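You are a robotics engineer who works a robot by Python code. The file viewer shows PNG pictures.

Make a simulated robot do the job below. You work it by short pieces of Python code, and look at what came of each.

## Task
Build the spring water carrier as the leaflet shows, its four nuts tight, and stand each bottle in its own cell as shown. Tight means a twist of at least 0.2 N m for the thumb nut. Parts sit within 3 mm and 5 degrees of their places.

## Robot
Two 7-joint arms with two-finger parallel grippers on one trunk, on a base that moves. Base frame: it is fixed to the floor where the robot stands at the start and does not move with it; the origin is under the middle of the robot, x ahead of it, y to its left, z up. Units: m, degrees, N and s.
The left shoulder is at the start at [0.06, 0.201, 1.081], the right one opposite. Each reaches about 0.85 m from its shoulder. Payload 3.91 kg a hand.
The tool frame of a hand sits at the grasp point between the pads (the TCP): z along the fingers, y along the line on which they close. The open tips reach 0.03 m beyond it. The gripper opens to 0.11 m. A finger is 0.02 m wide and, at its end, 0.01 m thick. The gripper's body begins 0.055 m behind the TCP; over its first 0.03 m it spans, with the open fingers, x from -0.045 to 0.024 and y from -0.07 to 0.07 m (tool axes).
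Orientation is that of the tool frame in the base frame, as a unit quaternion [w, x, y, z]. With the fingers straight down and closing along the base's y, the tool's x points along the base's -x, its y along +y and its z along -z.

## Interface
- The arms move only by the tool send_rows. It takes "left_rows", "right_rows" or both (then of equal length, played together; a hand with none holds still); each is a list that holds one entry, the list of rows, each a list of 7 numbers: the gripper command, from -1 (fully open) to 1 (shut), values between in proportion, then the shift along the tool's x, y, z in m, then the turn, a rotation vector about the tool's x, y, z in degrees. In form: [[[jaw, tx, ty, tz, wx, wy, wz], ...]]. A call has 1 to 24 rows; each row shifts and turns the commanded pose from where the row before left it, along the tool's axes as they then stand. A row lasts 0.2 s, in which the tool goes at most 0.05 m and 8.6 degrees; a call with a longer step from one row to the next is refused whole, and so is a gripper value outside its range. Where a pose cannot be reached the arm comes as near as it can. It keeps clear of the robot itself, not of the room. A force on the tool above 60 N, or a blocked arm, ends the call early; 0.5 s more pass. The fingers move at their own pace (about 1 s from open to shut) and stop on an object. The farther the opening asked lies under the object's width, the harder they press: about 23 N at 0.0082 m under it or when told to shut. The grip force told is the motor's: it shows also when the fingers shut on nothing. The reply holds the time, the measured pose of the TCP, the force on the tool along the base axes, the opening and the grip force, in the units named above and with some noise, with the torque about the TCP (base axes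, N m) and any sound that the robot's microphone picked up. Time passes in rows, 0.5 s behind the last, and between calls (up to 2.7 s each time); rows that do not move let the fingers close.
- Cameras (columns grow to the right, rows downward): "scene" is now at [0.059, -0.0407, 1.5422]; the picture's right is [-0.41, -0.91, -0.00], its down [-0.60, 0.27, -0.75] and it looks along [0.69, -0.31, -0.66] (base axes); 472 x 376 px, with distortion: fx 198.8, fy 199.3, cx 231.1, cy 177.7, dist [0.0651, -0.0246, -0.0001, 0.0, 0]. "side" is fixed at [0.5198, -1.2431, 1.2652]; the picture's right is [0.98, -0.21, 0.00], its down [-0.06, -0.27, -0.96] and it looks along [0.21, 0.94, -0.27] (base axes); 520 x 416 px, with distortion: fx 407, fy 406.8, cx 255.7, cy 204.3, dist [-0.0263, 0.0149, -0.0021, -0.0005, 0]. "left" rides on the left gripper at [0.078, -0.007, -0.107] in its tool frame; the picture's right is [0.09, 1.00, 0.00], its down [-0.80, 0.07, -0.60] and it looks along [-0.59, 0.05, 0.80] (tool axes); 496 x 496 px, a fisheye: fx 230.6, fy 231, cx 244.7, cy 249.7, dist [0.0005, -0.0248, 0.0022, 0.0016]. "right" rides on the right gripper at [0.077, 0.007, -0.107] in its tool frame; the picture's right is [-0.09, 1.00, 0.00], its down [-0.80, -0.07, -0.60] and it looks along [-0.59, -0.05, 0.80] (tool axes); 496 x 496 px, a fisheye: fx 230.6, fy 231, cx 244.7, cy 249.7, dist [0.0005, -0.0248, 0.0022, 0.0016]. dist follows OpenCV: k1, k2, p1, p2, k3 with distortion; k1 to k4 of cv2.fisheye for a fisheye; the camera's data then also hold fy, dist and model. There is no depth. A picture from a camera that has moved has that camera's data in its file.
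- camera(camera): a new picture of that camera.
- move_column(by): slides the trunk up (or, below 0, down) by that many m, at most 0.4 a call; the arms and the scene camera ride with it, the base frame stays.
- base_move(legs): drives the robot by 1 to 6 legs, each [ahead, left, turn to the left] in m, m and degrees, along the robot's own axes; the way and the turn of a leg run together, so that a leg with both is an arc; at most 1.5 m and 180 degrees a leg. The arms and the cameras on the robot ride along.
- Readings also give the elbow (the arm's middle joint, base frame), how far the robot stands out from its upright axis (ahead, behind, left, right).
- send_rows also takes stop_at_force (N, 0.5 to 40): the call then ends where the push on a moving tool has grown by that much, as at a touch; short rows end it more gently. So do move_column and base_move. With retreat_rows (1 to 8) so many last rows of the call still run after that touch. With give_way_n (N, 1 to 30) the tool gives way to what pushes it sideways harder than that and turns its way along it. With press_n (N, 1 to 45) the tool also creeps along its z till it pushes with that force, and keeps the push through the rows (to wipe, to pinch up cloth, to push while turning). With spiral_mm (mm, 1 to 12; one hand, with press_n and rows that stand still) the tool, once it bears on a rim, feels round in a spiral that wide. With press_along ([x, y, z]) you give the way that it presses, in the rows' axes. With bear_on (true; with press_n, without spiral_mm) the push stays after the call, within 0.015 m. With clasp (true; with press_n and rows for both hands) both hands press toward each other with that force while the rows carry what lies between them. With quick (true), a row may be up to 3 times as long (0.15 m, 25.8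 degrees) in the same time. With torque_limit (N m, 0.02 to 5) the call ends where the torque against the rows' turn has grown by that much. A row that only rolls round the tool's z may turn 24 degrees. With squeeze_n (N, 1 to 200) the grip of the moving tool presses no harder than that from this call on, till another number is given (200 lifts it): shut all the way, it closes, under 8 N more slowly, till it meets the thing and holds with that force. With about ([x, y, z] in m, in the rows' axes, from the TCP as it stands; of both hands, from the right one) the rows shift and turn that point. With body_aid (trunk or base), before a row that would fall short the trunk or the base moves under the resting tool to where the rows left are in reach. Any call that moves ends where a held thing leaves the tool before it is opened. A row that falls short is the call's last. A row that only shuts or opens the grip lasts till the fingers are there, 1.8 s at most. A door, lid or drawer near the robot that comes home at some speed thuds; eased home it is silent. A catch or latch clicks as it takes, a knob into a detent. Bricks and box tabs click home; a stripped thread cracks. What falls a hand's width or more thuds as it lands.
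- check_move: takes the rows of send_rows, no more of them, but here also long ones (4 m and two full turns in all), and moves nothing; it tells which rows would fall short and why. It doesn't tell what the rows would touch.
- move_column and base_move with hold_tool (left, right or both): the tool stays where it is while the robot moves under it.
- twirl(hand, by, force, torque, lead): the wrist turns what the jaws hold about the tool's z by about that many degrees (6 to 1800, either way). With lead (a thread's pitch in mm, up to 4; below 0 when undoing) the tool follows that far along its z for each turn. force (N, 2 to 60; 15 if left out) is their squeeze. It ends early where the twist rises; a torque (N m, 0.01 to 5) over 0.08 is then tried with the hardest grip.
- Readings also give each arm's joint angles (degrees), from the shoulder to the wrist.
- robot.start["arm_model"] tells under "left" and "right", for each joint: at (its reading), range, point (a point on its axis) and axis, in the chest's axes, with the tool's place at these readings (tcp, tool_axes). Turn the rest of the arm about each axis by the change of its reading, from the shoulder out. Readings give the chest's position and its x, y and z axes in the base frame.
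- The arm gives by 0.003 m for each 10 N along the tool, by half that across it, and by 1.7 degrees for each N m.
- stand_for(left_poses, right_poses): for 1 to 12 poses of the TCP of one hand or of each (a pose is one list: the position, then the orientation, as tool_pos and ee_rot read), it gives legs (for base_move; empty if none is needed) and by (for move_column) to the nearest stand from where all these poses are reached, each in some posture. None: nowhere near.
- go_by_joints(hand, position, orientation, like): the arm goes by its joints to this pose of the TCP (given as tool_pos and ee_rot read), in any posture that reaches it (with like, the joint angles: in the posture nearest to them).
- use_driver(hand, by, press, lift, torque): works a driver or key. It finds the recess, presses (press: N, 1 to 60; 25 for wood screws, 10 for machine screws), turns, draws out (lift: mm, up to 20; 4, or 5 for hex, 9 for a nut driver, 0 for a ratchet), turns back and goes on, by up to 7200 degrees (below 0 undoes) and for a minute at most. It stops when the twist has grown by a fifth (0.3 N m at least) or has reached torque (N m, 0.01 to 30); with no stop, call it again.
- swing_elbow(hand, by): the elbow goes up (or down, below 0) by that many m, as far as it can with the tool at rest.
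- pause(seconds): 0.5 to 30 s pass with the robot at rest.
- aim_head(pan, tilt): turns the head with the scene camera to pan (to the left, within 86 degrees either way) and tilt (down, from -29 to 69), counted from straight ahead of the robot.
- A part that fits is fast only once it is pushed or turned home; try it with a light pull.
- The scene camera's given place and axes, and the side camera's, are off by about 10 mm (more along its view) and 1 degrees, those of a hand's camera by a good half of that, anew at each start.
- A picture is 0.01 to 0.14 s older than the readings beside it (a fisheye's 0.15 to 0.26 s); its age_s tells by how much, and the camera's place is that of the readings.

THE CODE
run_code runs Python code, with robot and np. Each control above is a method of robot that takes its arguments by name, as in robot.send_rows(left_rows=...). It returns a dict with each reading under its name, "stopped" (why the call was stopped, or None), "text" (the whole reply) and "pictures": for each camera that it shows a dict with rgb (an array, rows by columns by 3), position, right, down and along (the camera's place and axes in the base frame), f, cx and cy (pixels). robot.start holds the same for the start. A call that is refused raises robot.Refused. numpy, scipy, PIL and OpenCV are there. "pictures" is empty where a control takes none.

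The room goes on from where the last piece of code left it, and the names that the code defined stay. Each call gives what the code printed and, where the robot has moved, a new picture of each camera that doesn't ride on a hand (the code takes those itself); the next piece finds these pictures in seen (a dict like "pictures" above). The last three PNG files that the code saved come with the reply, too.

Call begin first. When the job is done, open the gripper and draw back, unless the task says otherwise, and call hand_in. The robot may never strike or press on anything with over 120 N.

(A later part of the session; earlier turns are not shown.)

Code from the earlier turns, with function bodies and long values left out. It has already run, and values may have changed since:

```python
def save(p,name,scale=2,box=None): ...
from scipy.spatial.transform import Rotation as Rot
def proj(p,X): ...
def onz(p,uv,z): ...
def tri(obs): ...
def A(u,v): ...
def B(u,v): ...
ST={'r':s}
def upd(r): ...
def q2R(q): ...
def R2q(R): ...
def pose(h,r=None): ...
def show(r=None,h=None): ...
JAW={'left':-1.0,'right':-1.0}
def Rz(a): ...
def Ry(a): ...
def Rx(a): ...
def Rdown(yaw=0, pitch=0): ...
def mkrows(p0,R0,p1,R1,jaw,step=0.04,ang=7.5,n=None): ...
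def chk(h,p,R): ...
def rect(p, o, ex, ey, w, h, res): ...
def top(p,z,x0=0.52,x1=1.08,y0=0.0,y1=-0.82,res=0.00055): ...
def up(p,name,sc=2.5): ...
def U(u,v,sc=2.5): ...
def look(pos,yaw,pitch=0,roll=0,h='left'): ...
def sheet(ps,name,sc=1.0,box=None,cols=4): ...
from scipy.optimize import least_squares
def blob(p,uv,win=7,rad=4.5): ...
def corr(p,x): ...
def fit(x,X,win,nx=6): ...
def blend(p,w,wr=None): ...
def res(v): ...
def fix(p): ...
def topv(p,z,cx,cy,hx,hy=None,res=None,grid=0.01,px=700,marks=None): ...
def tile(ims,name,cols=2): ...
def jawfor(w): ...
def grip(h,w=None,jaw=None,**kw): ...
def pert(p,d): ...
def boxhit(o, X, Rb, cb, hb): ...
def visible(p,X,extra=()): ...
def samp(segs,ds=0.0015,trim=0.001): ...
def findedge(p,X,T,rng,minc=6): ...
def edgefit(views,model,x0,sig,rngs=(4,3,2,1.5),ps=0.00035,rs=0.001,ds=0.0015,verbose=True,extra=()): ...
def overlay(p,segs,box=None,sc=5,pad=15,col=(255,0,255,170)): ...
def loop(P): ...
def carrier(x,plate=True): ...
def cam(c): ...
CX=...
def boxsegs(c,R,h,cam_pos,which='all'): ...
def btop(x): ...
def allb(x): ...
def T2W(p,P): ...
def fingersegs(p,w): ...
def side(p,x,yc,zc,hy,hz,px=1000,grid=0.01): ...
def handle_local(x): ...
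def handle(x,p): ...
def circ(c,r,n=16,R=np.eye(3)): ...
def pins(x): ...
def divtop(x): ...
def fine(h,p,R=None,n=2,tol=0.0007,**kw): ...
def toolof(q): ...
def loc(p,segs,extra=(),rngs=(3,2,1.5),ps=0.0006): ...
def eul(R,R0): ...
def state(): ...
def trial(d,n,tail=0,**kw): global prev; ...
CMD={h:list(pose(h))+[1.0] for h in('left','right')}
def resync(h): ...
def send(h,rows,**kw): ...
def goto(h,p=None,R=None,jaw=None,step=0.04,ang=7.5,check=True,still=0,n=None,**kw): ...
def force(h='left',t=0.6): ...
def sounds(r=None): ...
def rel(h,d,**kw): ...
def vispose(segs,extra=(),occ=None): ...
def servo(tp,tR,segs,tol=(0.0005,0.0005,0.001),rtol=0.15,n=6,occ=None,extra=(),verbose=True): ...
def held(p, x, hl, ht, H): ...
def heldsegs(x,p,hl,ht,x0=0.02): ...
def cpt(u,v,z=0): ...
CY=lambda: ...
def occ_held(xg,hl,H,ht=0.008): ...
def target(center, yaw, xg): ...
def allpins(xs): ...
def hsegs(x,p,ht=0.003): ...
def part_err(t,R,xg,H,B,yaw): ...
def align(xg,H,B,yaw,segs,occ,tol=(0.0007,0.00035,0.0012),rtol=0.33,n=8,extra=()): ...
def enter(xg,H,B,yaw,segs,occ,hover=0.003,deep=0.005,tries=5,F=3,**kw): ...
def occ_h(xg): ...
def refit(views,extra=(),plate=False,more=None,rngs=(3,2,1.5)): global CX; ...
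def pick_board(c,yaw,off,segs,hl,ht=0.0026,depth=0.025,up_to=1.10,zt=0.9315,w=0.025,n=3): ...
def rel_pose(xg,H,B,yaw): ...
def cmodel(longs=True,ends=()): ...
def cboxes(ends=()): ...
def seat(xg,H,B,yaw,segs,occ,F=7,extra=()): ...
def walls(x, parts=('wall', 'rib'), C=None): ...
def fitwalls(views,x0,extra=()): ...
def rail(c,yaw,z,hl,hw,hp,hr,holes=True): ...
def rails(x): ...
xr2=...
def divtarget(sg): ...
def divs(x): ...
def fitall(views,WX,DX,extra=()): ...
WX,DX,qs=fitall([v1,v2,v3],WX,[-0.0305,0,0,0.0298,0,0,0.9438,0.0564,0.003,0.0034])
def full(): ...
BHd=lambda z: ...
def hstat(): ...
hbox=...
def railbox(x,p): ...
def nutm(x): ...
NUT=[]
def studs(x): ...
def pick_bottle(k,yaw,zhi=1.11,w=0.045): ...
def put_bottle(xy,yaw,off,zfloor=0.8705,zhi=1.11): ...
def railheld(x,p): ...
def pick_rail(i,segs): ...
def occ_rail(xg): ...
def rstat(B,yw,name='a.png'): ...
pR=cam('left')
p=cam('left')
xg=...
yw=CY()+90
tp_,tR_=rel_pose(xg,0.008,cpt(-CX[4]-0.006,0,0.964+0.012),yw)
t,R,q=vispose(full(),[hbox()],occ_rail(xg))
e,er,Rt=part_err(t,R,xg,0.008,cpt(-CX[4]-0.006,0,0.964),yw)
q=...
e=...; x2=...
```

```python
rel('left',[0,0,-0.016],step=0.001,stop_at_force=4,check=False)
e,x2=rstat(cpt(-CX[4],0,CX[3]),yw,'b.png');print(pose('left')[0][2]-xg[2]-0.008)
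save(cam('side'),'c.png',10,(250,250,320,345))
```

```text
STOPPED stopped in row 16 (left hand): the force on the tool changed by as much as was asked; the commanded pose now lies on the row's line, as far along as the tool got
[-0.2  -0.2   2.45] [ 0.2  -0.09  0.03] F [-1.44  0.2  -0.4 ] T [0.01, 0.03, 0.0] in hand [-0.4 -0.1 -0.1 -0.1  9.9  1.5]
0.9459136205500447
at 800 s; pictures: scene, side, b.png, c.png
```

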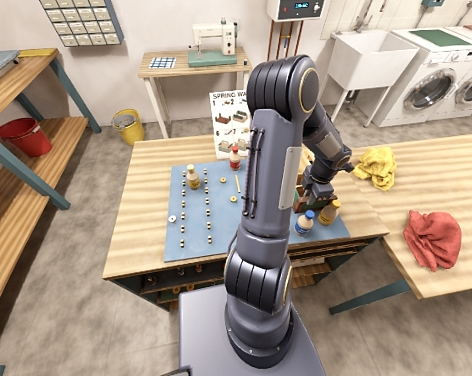

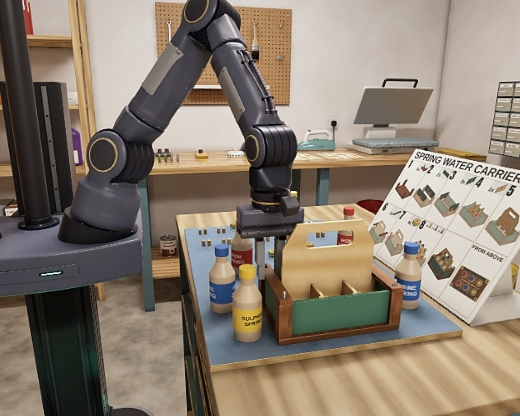

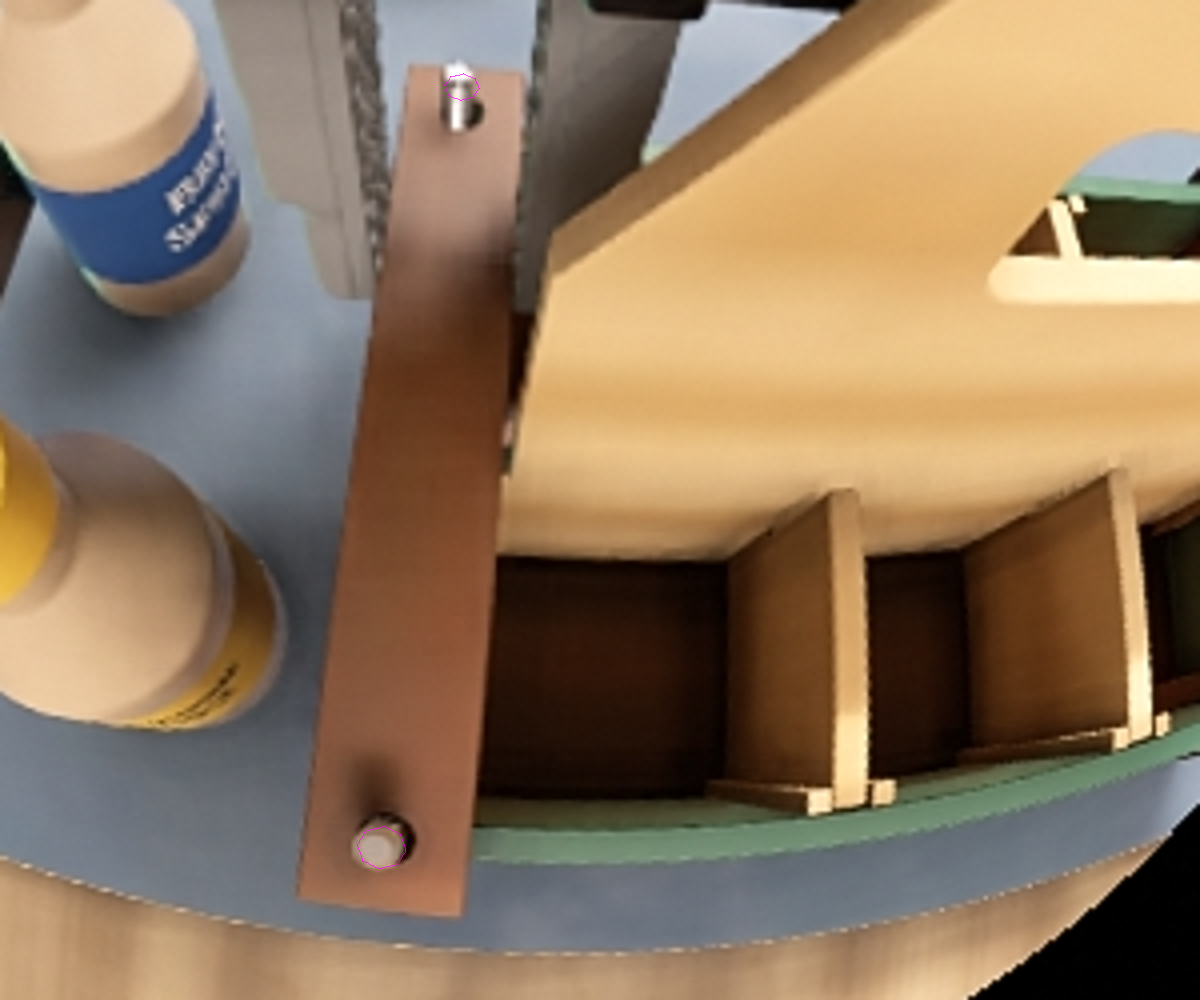

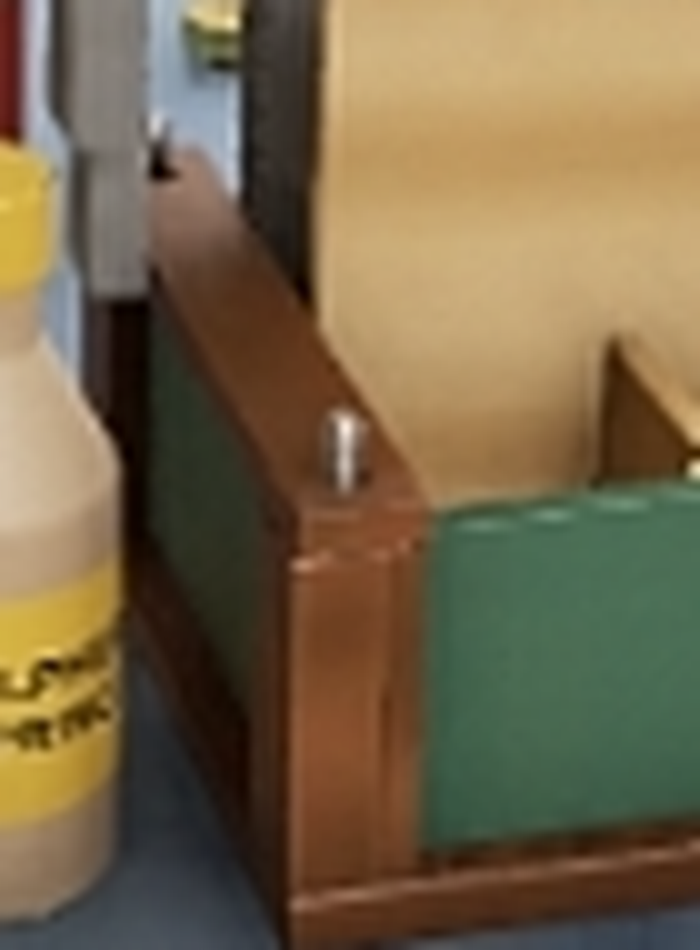

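```python
rel('left',[0,0,-0.001],n=2,check=False);print(force())
grip('left',0.031);rel('left',[0,0,0.03],step=0.006,stop_at_force=4,check=False)
rel('left',[0,0,0.105],step=0.012,check=False)
save(cam('side'),'c.png',7,(250,240,420,350))
v1=look([0.72,-0.60,1.11],90);v2=look([0.75,-0.62,1.11],0);v3=look([0.72,-0.63,1.11],-90);v4=look([0.84,-0.64,1.11],-90);v5=look([0.83,-0.62,1.11],-178)
def toprails(x):
    S=[]
    for i,sg in enumerate((-1,1)): S+=rail(cpt(sg*CX[4]+x[3*i],x[3*i+1]),CX[2]+x[3*i+2],x[6+i],*xr2[7:11],holes=False)
    return S
def platesegs(p=None):
    a=CX[6];S=[]
    return [(cpt(-0.08,sg*(CX[5]+a),CX[9]),cpt(0.08,sg*(CX[5]+a),CX[9])) for sg in(-1,1)]
RX,qs,dv=edgefit([v1,v2,v3,v4,v5],lambda x:toprails(x)+divs(DX),[0]*6+[0.9524]*2,[.001,.001,.005]*2+[.002]*2,rngs=(2.5,2,1.5),extra=[hbox()])
tile([overlay(q,toprails(RX)+studs([0.964,0.0025]),sc=3.5) for q in (qs[1],qs[4],qs[0],qs[3])],'a.png',2)
```

```text
[-1.04  0.8   3.67]
285 [ 0.7209 -0.597   1.1117] 0.1 [52.5, 8.2, 18.8, 93.9, -20.7, 68.0, 149.2]
286 [ 0.7506 -0.6193  1.1105] 0.4 [60.0, 15.1, 28.8, 85.1, -25.1, 72.2, 60.1]
287 [ 0.7187 -0.6315  1.112 ] 0.3 [67.8, 15.7, 44.1, 88.8, -30.2, 72.8, -20.9]
288 [ 0.8395 -0.6394  1.112 ] 0.2 [67.1, 29.7, 41.1, 62.9, -36.1, 83.1, -33.4]
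289 [ 0.8302 -0.6218  1.1079] 0.3 [78.0, 30.6, 56.6, 68.9, -43.1, 83.8, -116.8]
x [0.00093, -0.00031, -0.00032, -0.0004, 0.00028, 0.00091, 0.95234, 0.95229]
sd [0.0001, 0.00015, 0.00164, 0.0001, 0.00015, 0.00162, 0.00027, 0.00023] n [276, 222, 230, 249, 222] med 0.33
at 821 s; pictures: scene, side, c.png, a.png
```

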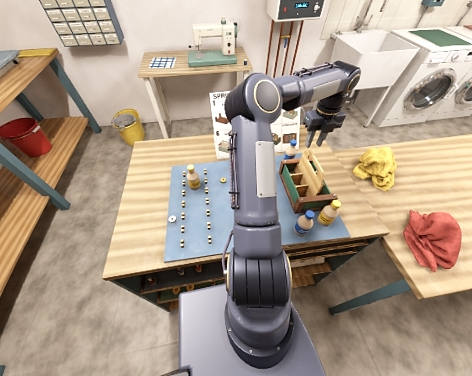

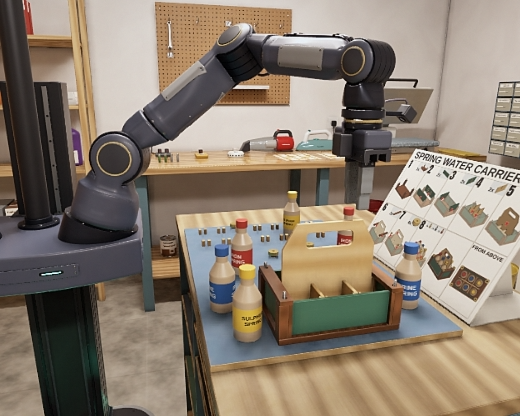

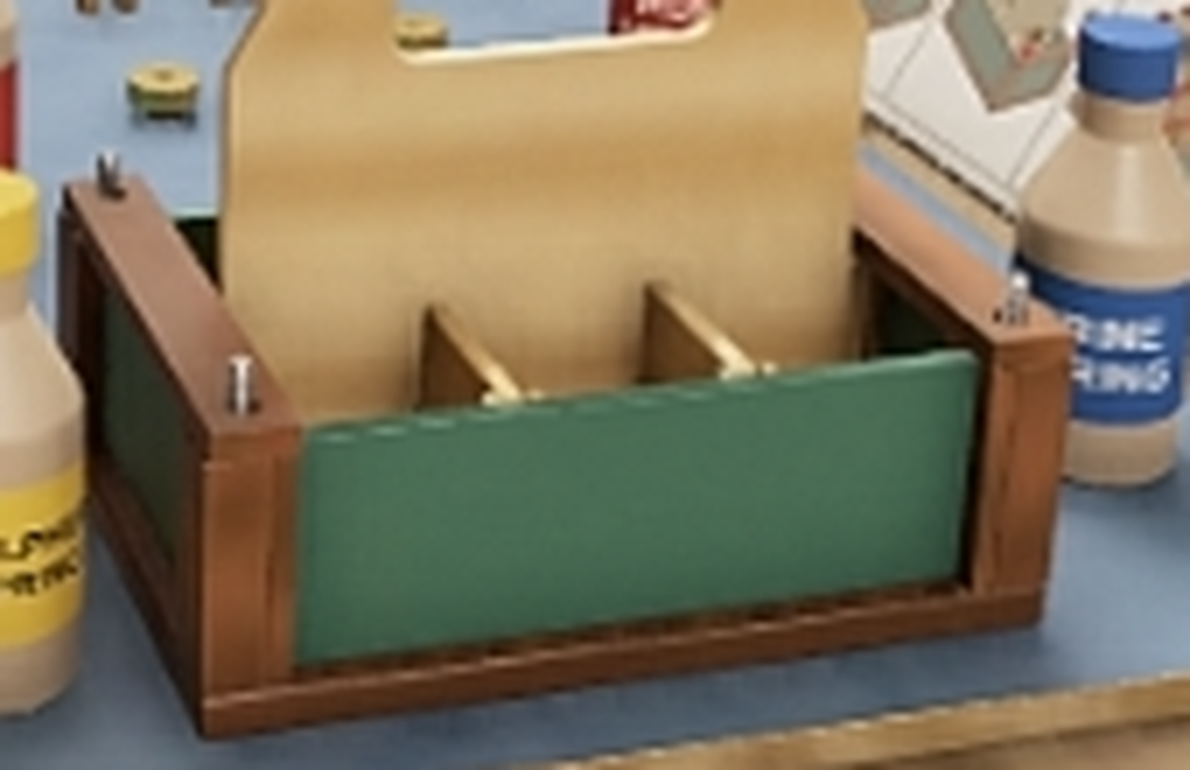

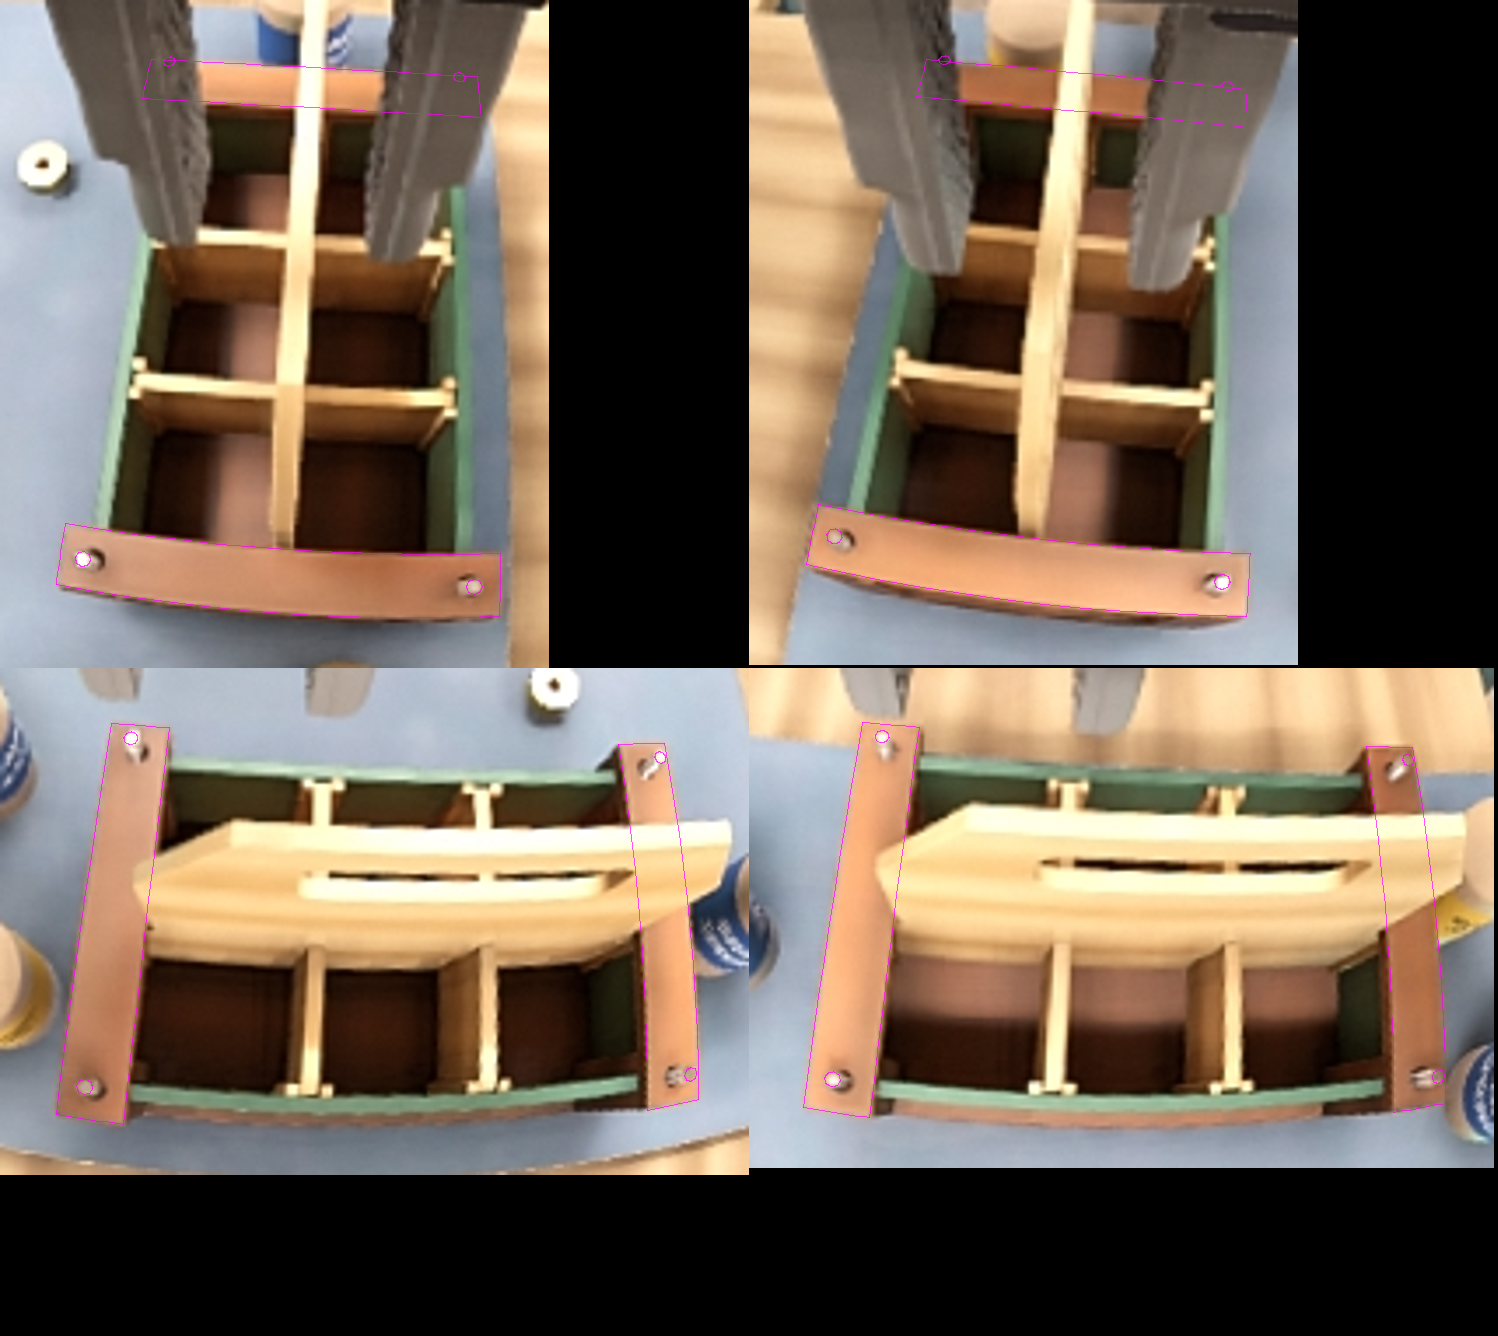

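```python
SK={'NL':(-1,1),'NR':(-1,-1),'FL':(1,1),'FR':(1,-1)}
def studm(x): return sum([circ(cpt(a*CX[4]+x[2*i],b*CX[5]+x[2*i+1],x[8]),x[9],8) for i,(a,b) in enumerate(SK.values())],[])
SX,qs,dv=edgefit([v1,v2,v3,v4,v5],lambda x:studm(x)+toprails(RX)+divs(DX),[0]*8+[0.964,0.0024],[.0005]*8+[.001,.0004],rngs=(1.5,1.5,1.2),extra=[hbox()])
print((SX[:8]*1000).round(2))
ims=[]
for k,vi in (('NL',(0,1,2)),('NR',(0,1,2)),('FL',(3,4,0)),('FR',(3,4,0))):
    i=list(SK).index(k)
    for j in vi: ims.append(overlay(qs[j],studm(SX)[8*i:8*i+8],sc=10,pad=10))
tile(ims,'a.png',6)
r=upd(robot.swing_elbow(hand='left',by=0.1));resync('left');print(r['left_elbow'],r['left_joint angles'])
```

```text
x [0.00013, -3e-05, 0.00012, -0.0001, 0.0001, 0.00027, -5e-05, 0.00033, 0.96325, 0.00237]
sd [0.00017, 0.00017, 0.00019, 0.00019, 0.00019, 0.00019, 0.00021, 0.00022, 0.00031, 7e-05] n [338, 253, 274, 311, 254] med 0.34
[ 0.13 -0.03  0.12 -0.1   0.1   0.27 -0.05  0.33]
[0.6218, -0.4018, 1.392] [48.8, 22.4, 6.5, 69.0, -17.6, 75.4, -131.2]
at 823 s; pictures: scene, side, a.png
```

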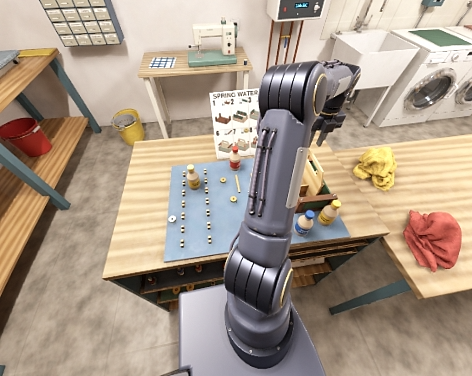

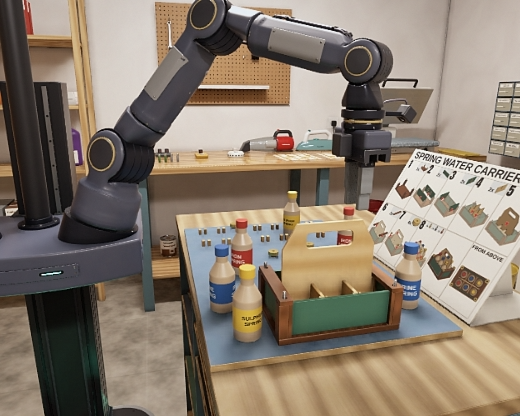

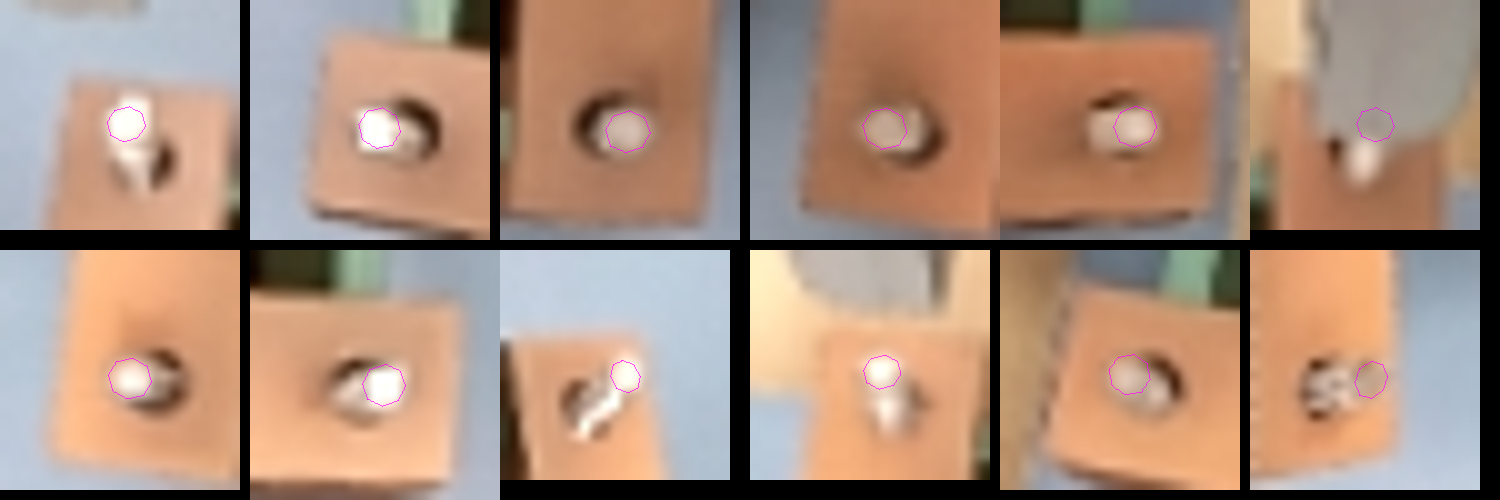

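```python
def nutheld(x,p):
    c=p['tp2']+p['tR2']@np.array(x[:3]); return circ(c,0.013,24,p['tR2'])+circ(c,0.0034,8,p['tR2'])
def pick_nut(i,yaw,zhi=1.11):
    c=np.array([NUT[i][0],NUT[i][1],0.8856]);R=Rdown(yaw);g=c+[0,0,0.019];grip('left',0.042)
    segs=circ(c,0.013,24)+circ(c,0.0034,8)
    goto('left',[c[0],c[1],zhi],R,step=0.03,check=False)
    goto('left',g+[0,0,0.03],R,step=0.012,stop_at_force=4,check=False)
    if ST['r']['stopped']: return None
    t,R_,q=servo(g+[0,0,0.03],R,segs,n=2,tol=(.001,.001,.003),rtol=0.33)
    overlay(q,segs,sc=4,pad=60).save('c.png')
    rel('left',g-t,step=0.004,stop_at_force=3,check=False)
    t,R_,q=servo(g,R,segs,n=4,tol=(.0006,.0006,.001),rtol=0.33)
    grip('left',jaw=1.0,squeeze_n=200);print(force());show(h='left')
    oz=pose('left')[0][2]*0.5+t[2]*0.5-0.8856
    rel('left',[0,0,0.02],step=0.004,check=False);print('weight',force())
    p0=CMD['left'][0];goto('left',[p0[0],p0[1],zhi],step=0.02,check=False)
    upd(robot.pause(seconds=0.5));p=cam('left')
    xn,qs,_=edgefit([p],nutheld,[0,0,oz],[.0007,.0003,.0005],ps=1e-6,rs=1e-6,rngs=(2.5,2,1.5))
    overlay(p,nutheld(xn,p),sc=8,pad=20).save('a.png')
    return np.r_[xn,0,0,0]
goto('left',[0.85,-0.50,1.11],Rdown(-90),step=0.03,check=False)
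xn=pick_nut(1,-90)
```

```text
servo [ 0.18  0.75 -0.17] [-0.08  0.1   0.12]
  servo [ 0.54 -1.17  0.18] [-0.1   0.09  0.09]
  servo [ 0.   -0.23  1.63] [ 0.01  0.08 -0.43]
  servo [1.22 0.21 0.16] [0.02 0.1  0.01]
  servo [-0.3   1.01  0.89] [ 0.06 -0.32  0.1 ]
  servo [-0.14 -0.53  0.53] [0.02 0.2  0.09]
[ 0.27 -0.08  0.14]
left p [ 0.8737 -0.488   0.9055] z [ 0.003  0.003 -1.   ] yaw -89.8 F [-0.1, 0.5, -0.4] T [0.01, 0.03, -0.02] w 0.0248 gf 23.0 q [59.8, 34.2, -10.4, 84.7, -2.9, 42.8, -68.3]
weight [-0.1   0.01 -0.24]
x [0.00022, 4e-05, 0.01959]
sd [0.00026, 0.00015, 0.00042] n [40] med 0.37
at 849 s; pictures: scene, side, c.png, a.png
```

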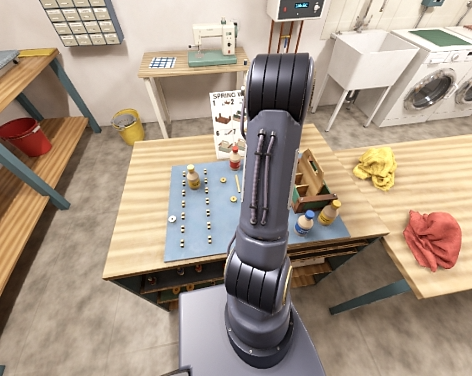

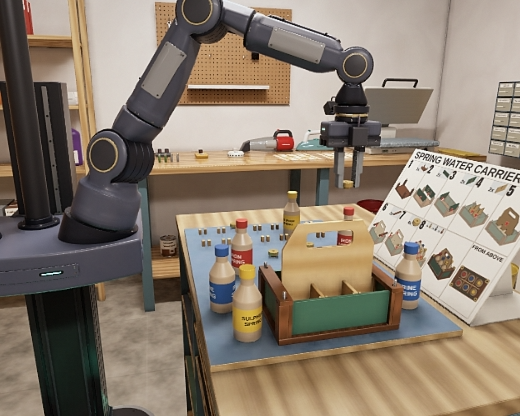

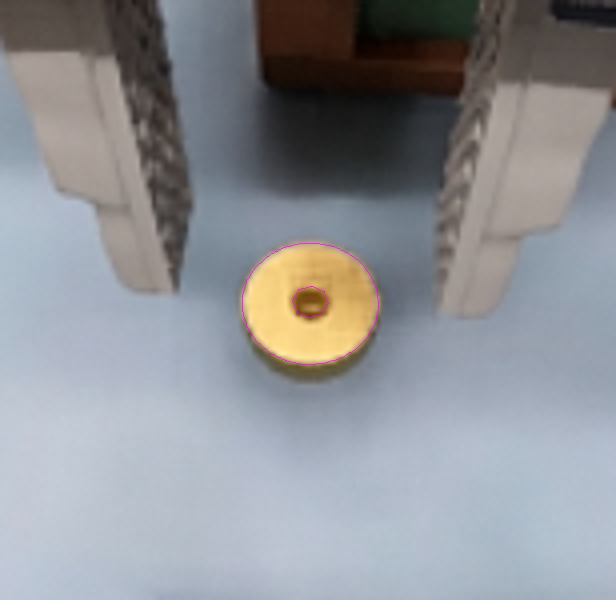

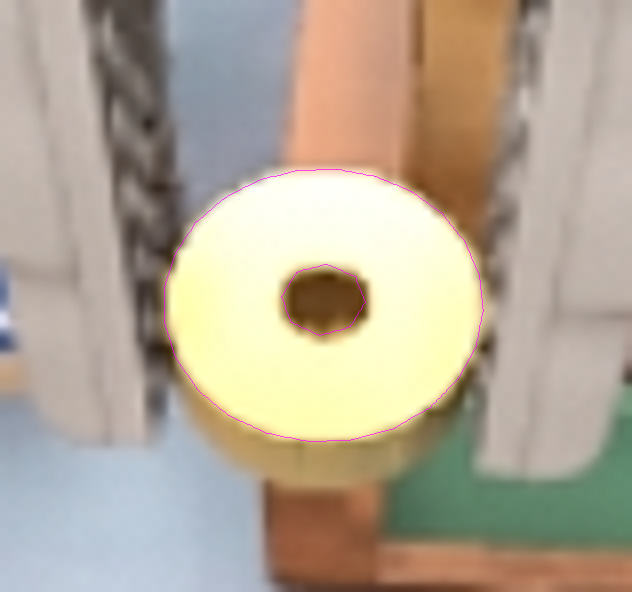

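```python
def stud(k,z=0.964):
    i=list(SK).index(k);a,b=SK[k]; return cpt(a*CX[4]+SX[2*i],b*CX[5]+SX[2*i+1],z)
c=stud('FR')
goto('left',[c[0],c[1],1.11],Rdown(-90),step=0.025,check=False)
goto('left',[c[0],c[1],1.04],Rdown(-90),step=0.01,stop_at_force=3,check=False)
upd(robot.pause(seconds=0.5))
ims=[cam('side')['rgb'].astype(float) for _ in range(4)]
sd_=cam('side');u_=proj(sd_,pose('left')[0]+[0,0,-0.03]);print(u_)
save(np.mean(ims,0).astype(np.uint8),'a.png',14,(int(u_[0])-30,int(u_[1])-25,int(u_[0])+30,int(u_[1])+45))
p=cam('left');up(p,'b.png',2.2)
```

```text
[392.7783 248.8417]
at 855 s; pictures: scene, side, a.png, b.png
```

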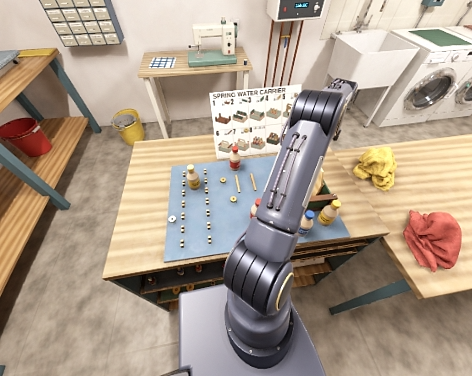

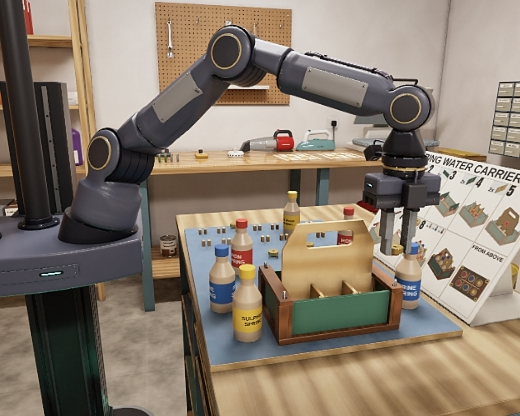

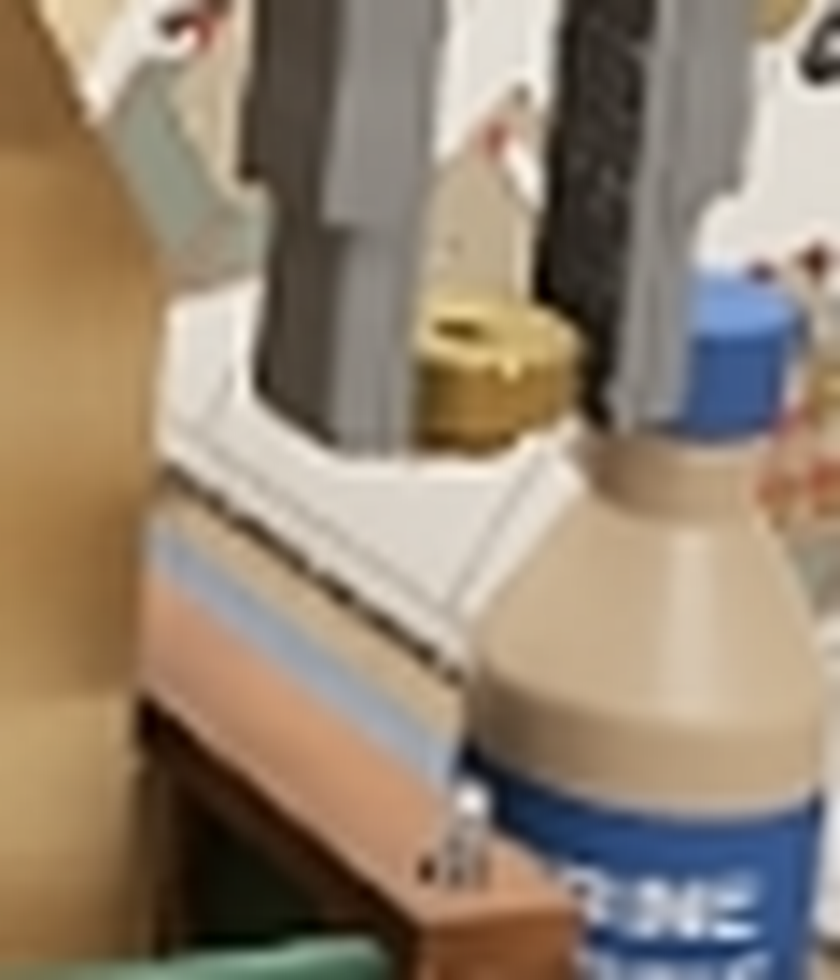

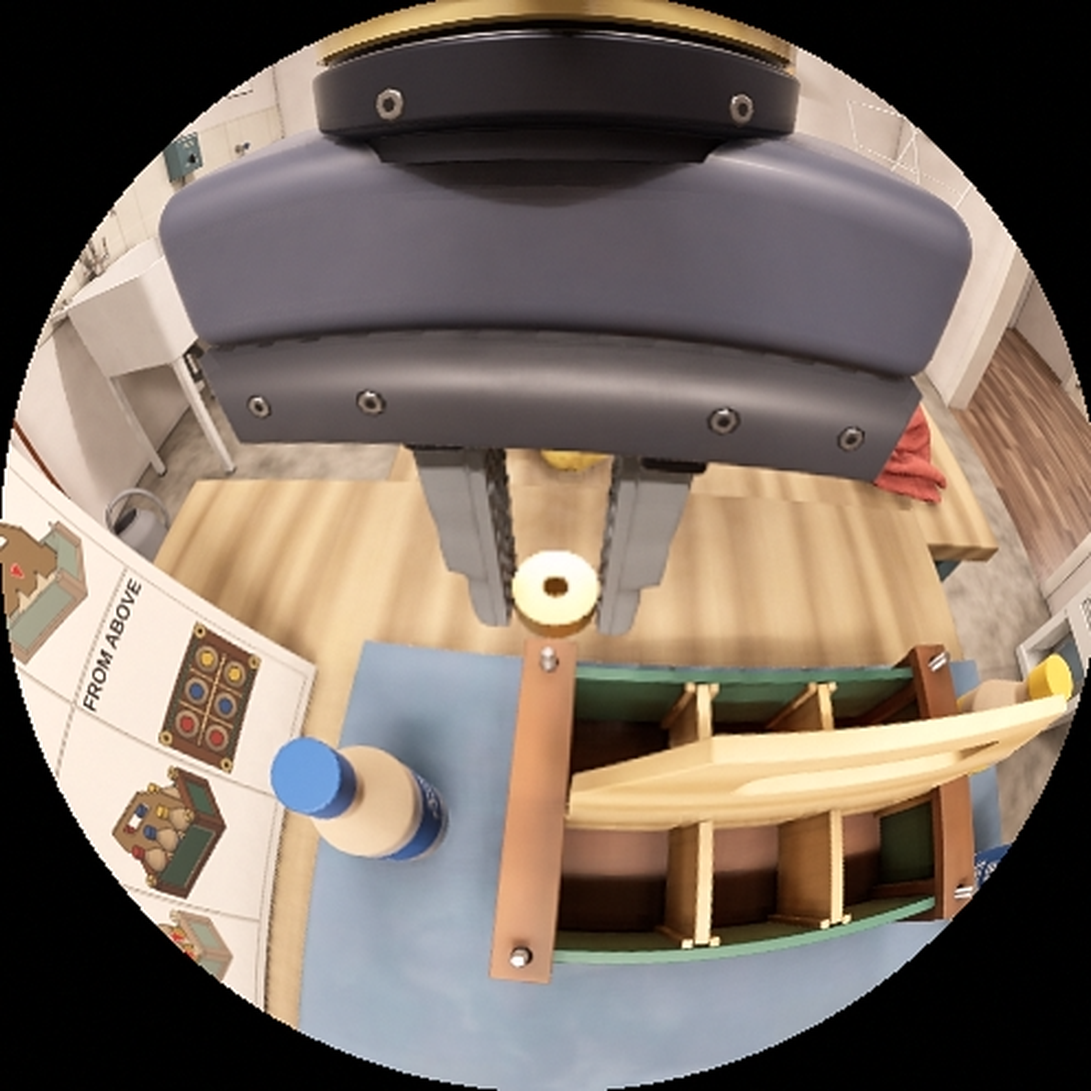

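```python
overlay(p,circ([NUT[1][0],NUT[1][1],0.8705],0.013),sc=8,pad=20).save('c.png')
def rbox(): return [(Rz(CY()),cpt(sg*CX[4],0,0.948),np.array([0.0105,0.0705,0.0035])) for sg in(-1,1)]
def asm(): return walls(WX)[:]+divs(DX)+toprails(RX)
def occ_nut(p): return [(p['tR2'],p['tp2']+p['tR2']@np.array([0,0,0.025]),np.array([0.014,0.014,0.007]))]
def nutloc(): return vispose(asm(),[hbox()]+rbox(),occ_nut)
t,R,q=nutloc();print((t-[c[0],c[1],1.04])*1000)
overlay(q,asm()+studm(SX),box=(180,260,470,460),sc=4).save('b.png')
goto('left',[c[0],c[1],1.02],Rdown(-5),step=0.01,check=False);show(h='left')
t,R,q=nutloc();print((t-[c[0],c[1],1.02])*1000)
overlay(q,asm()+studm(SX),box=(80,220,370,490),sc=3.5).save('a.png')
```

```text
[-3.1862  3.4324  0.8712]
left p [ 0.8828 -0.6809  1.0193] z [ 0.  0. -1.] yaw -5.2 F [-0.6, 0.2, -0.4] T [-0.02, -0.02, 0.07] w 0.0248 gf 23.5 q [35.9, 43.5, -23.1, 49.6, 3.5, 73.3, 30.6]
[ 2.5417 -1.2943  1.7997]
at 859 s; pictures: scene, side, c.png, b.png, a.png
```

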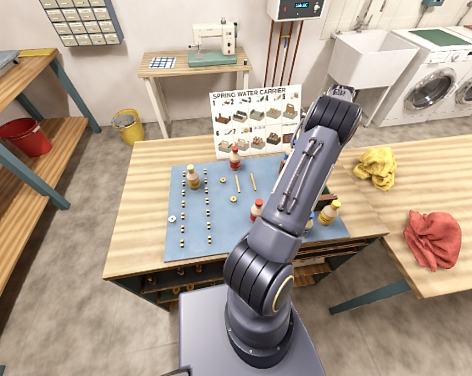

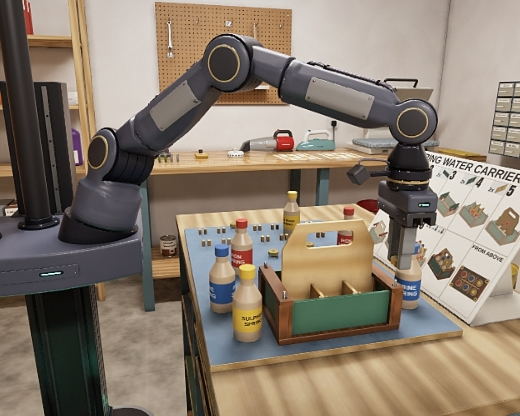

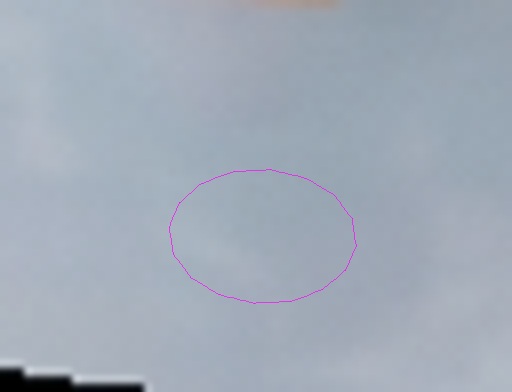

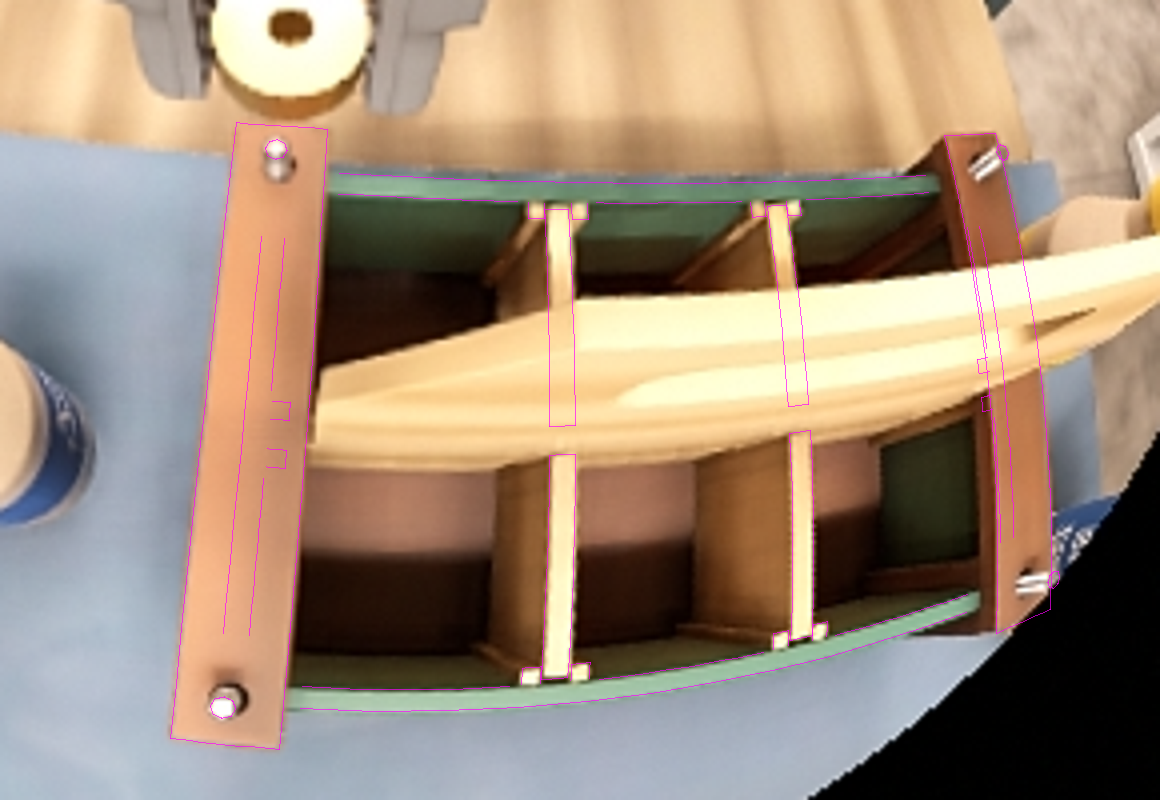

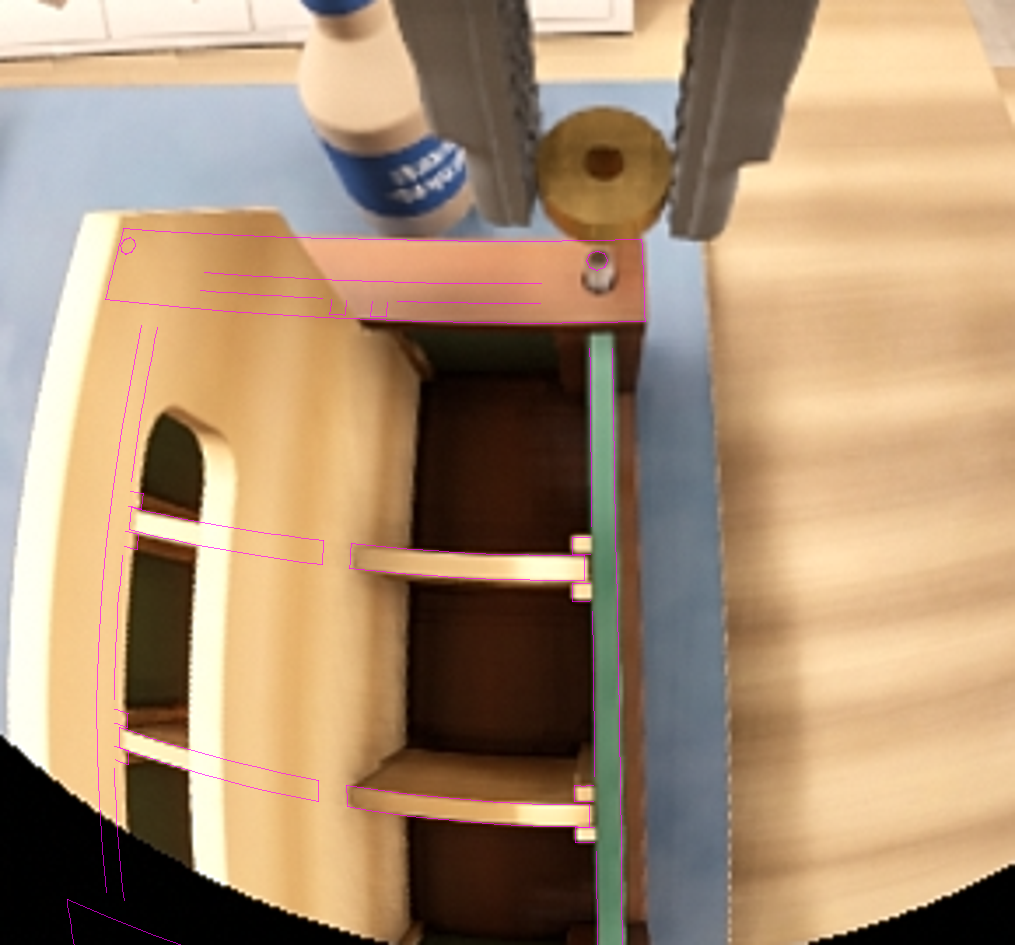

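```python
import inspect
def loc2(p,segs,extra):
    # height held to the readings: only x,y shift and small turns are fitted
    q=p
    S=np.array(segs);k,t=samp(S);X=S[k,0]*(1-t[:,None])+S[k,1]*t[:,None];T=S[k,1]-S[k,0];T/=np.linalg.norm(T,axis=1)[:,None]
    sc_=np.array([0.002,0.002,0.00005,0.0003,0.0003,0.001]);v=np.zeros(6)
    for rng in(3,2,1.5):
        q=pert(p,v*sc_);e,n,ok,b=findedge(q,X,T,rng);ok&=visible(q,X,extra);w=np.clip(b[ok]/25,0.3,1)
        def res(v):
            r=((proj(pert(p,v*sc_),X[ok])-e[ok])*n[ok]).sum(1)/0.4; return np.r_[np.sign(r)*np.sqrt(np.log1p(r**2))*w*0.7,v]
        v=least_squares(res,v,max_nfev=15).x
    return pert(p,v*sc_)
def nutloc():
    upd(robot.pause(seconds=0.5));p=cam('left');p['occ']=occ_nut(p)
    q=loc2(p,asm(),[hbox()]+rbox());t,R=toolof(q);q['tp2'],q['tR2']=t,R;return t,R,q
def nut_err(k,xn,z):
    t,R,q=nutloc(); b=t+R@(np.array(xn[:3])+[0,0,0.015]); return b-stud(k,z),R,q
def nut_align(k,xn,z,yaw,n=8,tol=0.0004):
    for i in range(n+1):
        e,R,q=nut_err(k,xn,z); er=eul(R,Rdown(yaw)); print('  nut',(e*1000).round(2),er.round(2))
        if (np.hypot(*e[:2])<tol and abs(e[2])<0.0015 and np.abs(er[:2]).max()<0.35) or i==n: return e,q
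        g=0.9 if(i==0 or np.abs(e).max()>0.002) else 0.6
        cr=np.where(np.abs(er)>=0.35,-er*0.8,0);cr[2]=0
        p0,R0,_=CMD['left']; send('left',mkrows(p0,R0,p0-g*e,Rot.from_rotvec(np.radians(cr)).as_matrix()@R0,JAW['left'],n=max(2,int(np.linalg.norm(e)/0.003)+1)))
e,q=nut_align('FR',xn,0.964+0.003,-5)
overlay(q,asm()+studm(SX),box=(150,220,330,420),sc=4).save('b.png')
rel('left',[0,0,-0.016],step=0.0008,stop_at_force=3,check=False);print(force(),ST['r']['left_ft_torque'],sounds())
e,R,q=nut_err('FR',xn,0.964);print(e*1000,pose('left')[0])
def sideshot(name,sc=14):
    ims=[cam('side')['rgb'].astype(float) for _ in range(4)]
    u_=proj(sd_,pose('left')[0]+[0,0,-0.03])+[4,0]
    save(np.mean(ims,0).astype(np.uint8),name,sc,(int(u_[0])-30,int(u_[1])-25,int(u_[0])+30,int(u_[1])+30))
sideshot('a.png')
```

```text
nut [ 2.28 -1.14 19.28] [-0.09  0.03 -0.3 ]
  nut [ 1.11 -0.3   0.48] [-0.09  0.03 -0.29]
  nut [ 1.12 -0.31  0.58] [-0.1   0.03 -0.29]
  nut [-0.16  1.03  0.13] [-0.09  0.06 -0.31]
  nut [-0.51  0.25  0.16] [-0.05  0.01 -0.3 ]
  nut [0.3  0.31 0.2 ] [-0.07  0.06 -0.31]
  nut [0.31 0.31 0.27] [-0.07  0.06 -0.31]
  nut [0.3  0.31 0.27] [-0.07  0.06 -0.31]
  nut [ 0.05 -0.95 -1.45] [-0.1   0.   -0.34]
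STOPPED stopped in row 17 (left hand): the force on the tool changed by as much as was asked; the commanded pose now lies on the row's line, as far along as the tool got
[ 1.8  -1.    0.29] [0.01, 0.0, -0.01] []
[  0.8086  -0.5478 -10.3142] [ 0.882  -0.6814  0.988 ]
at 874 s; pictures: scene, side, b.png, a.png
```

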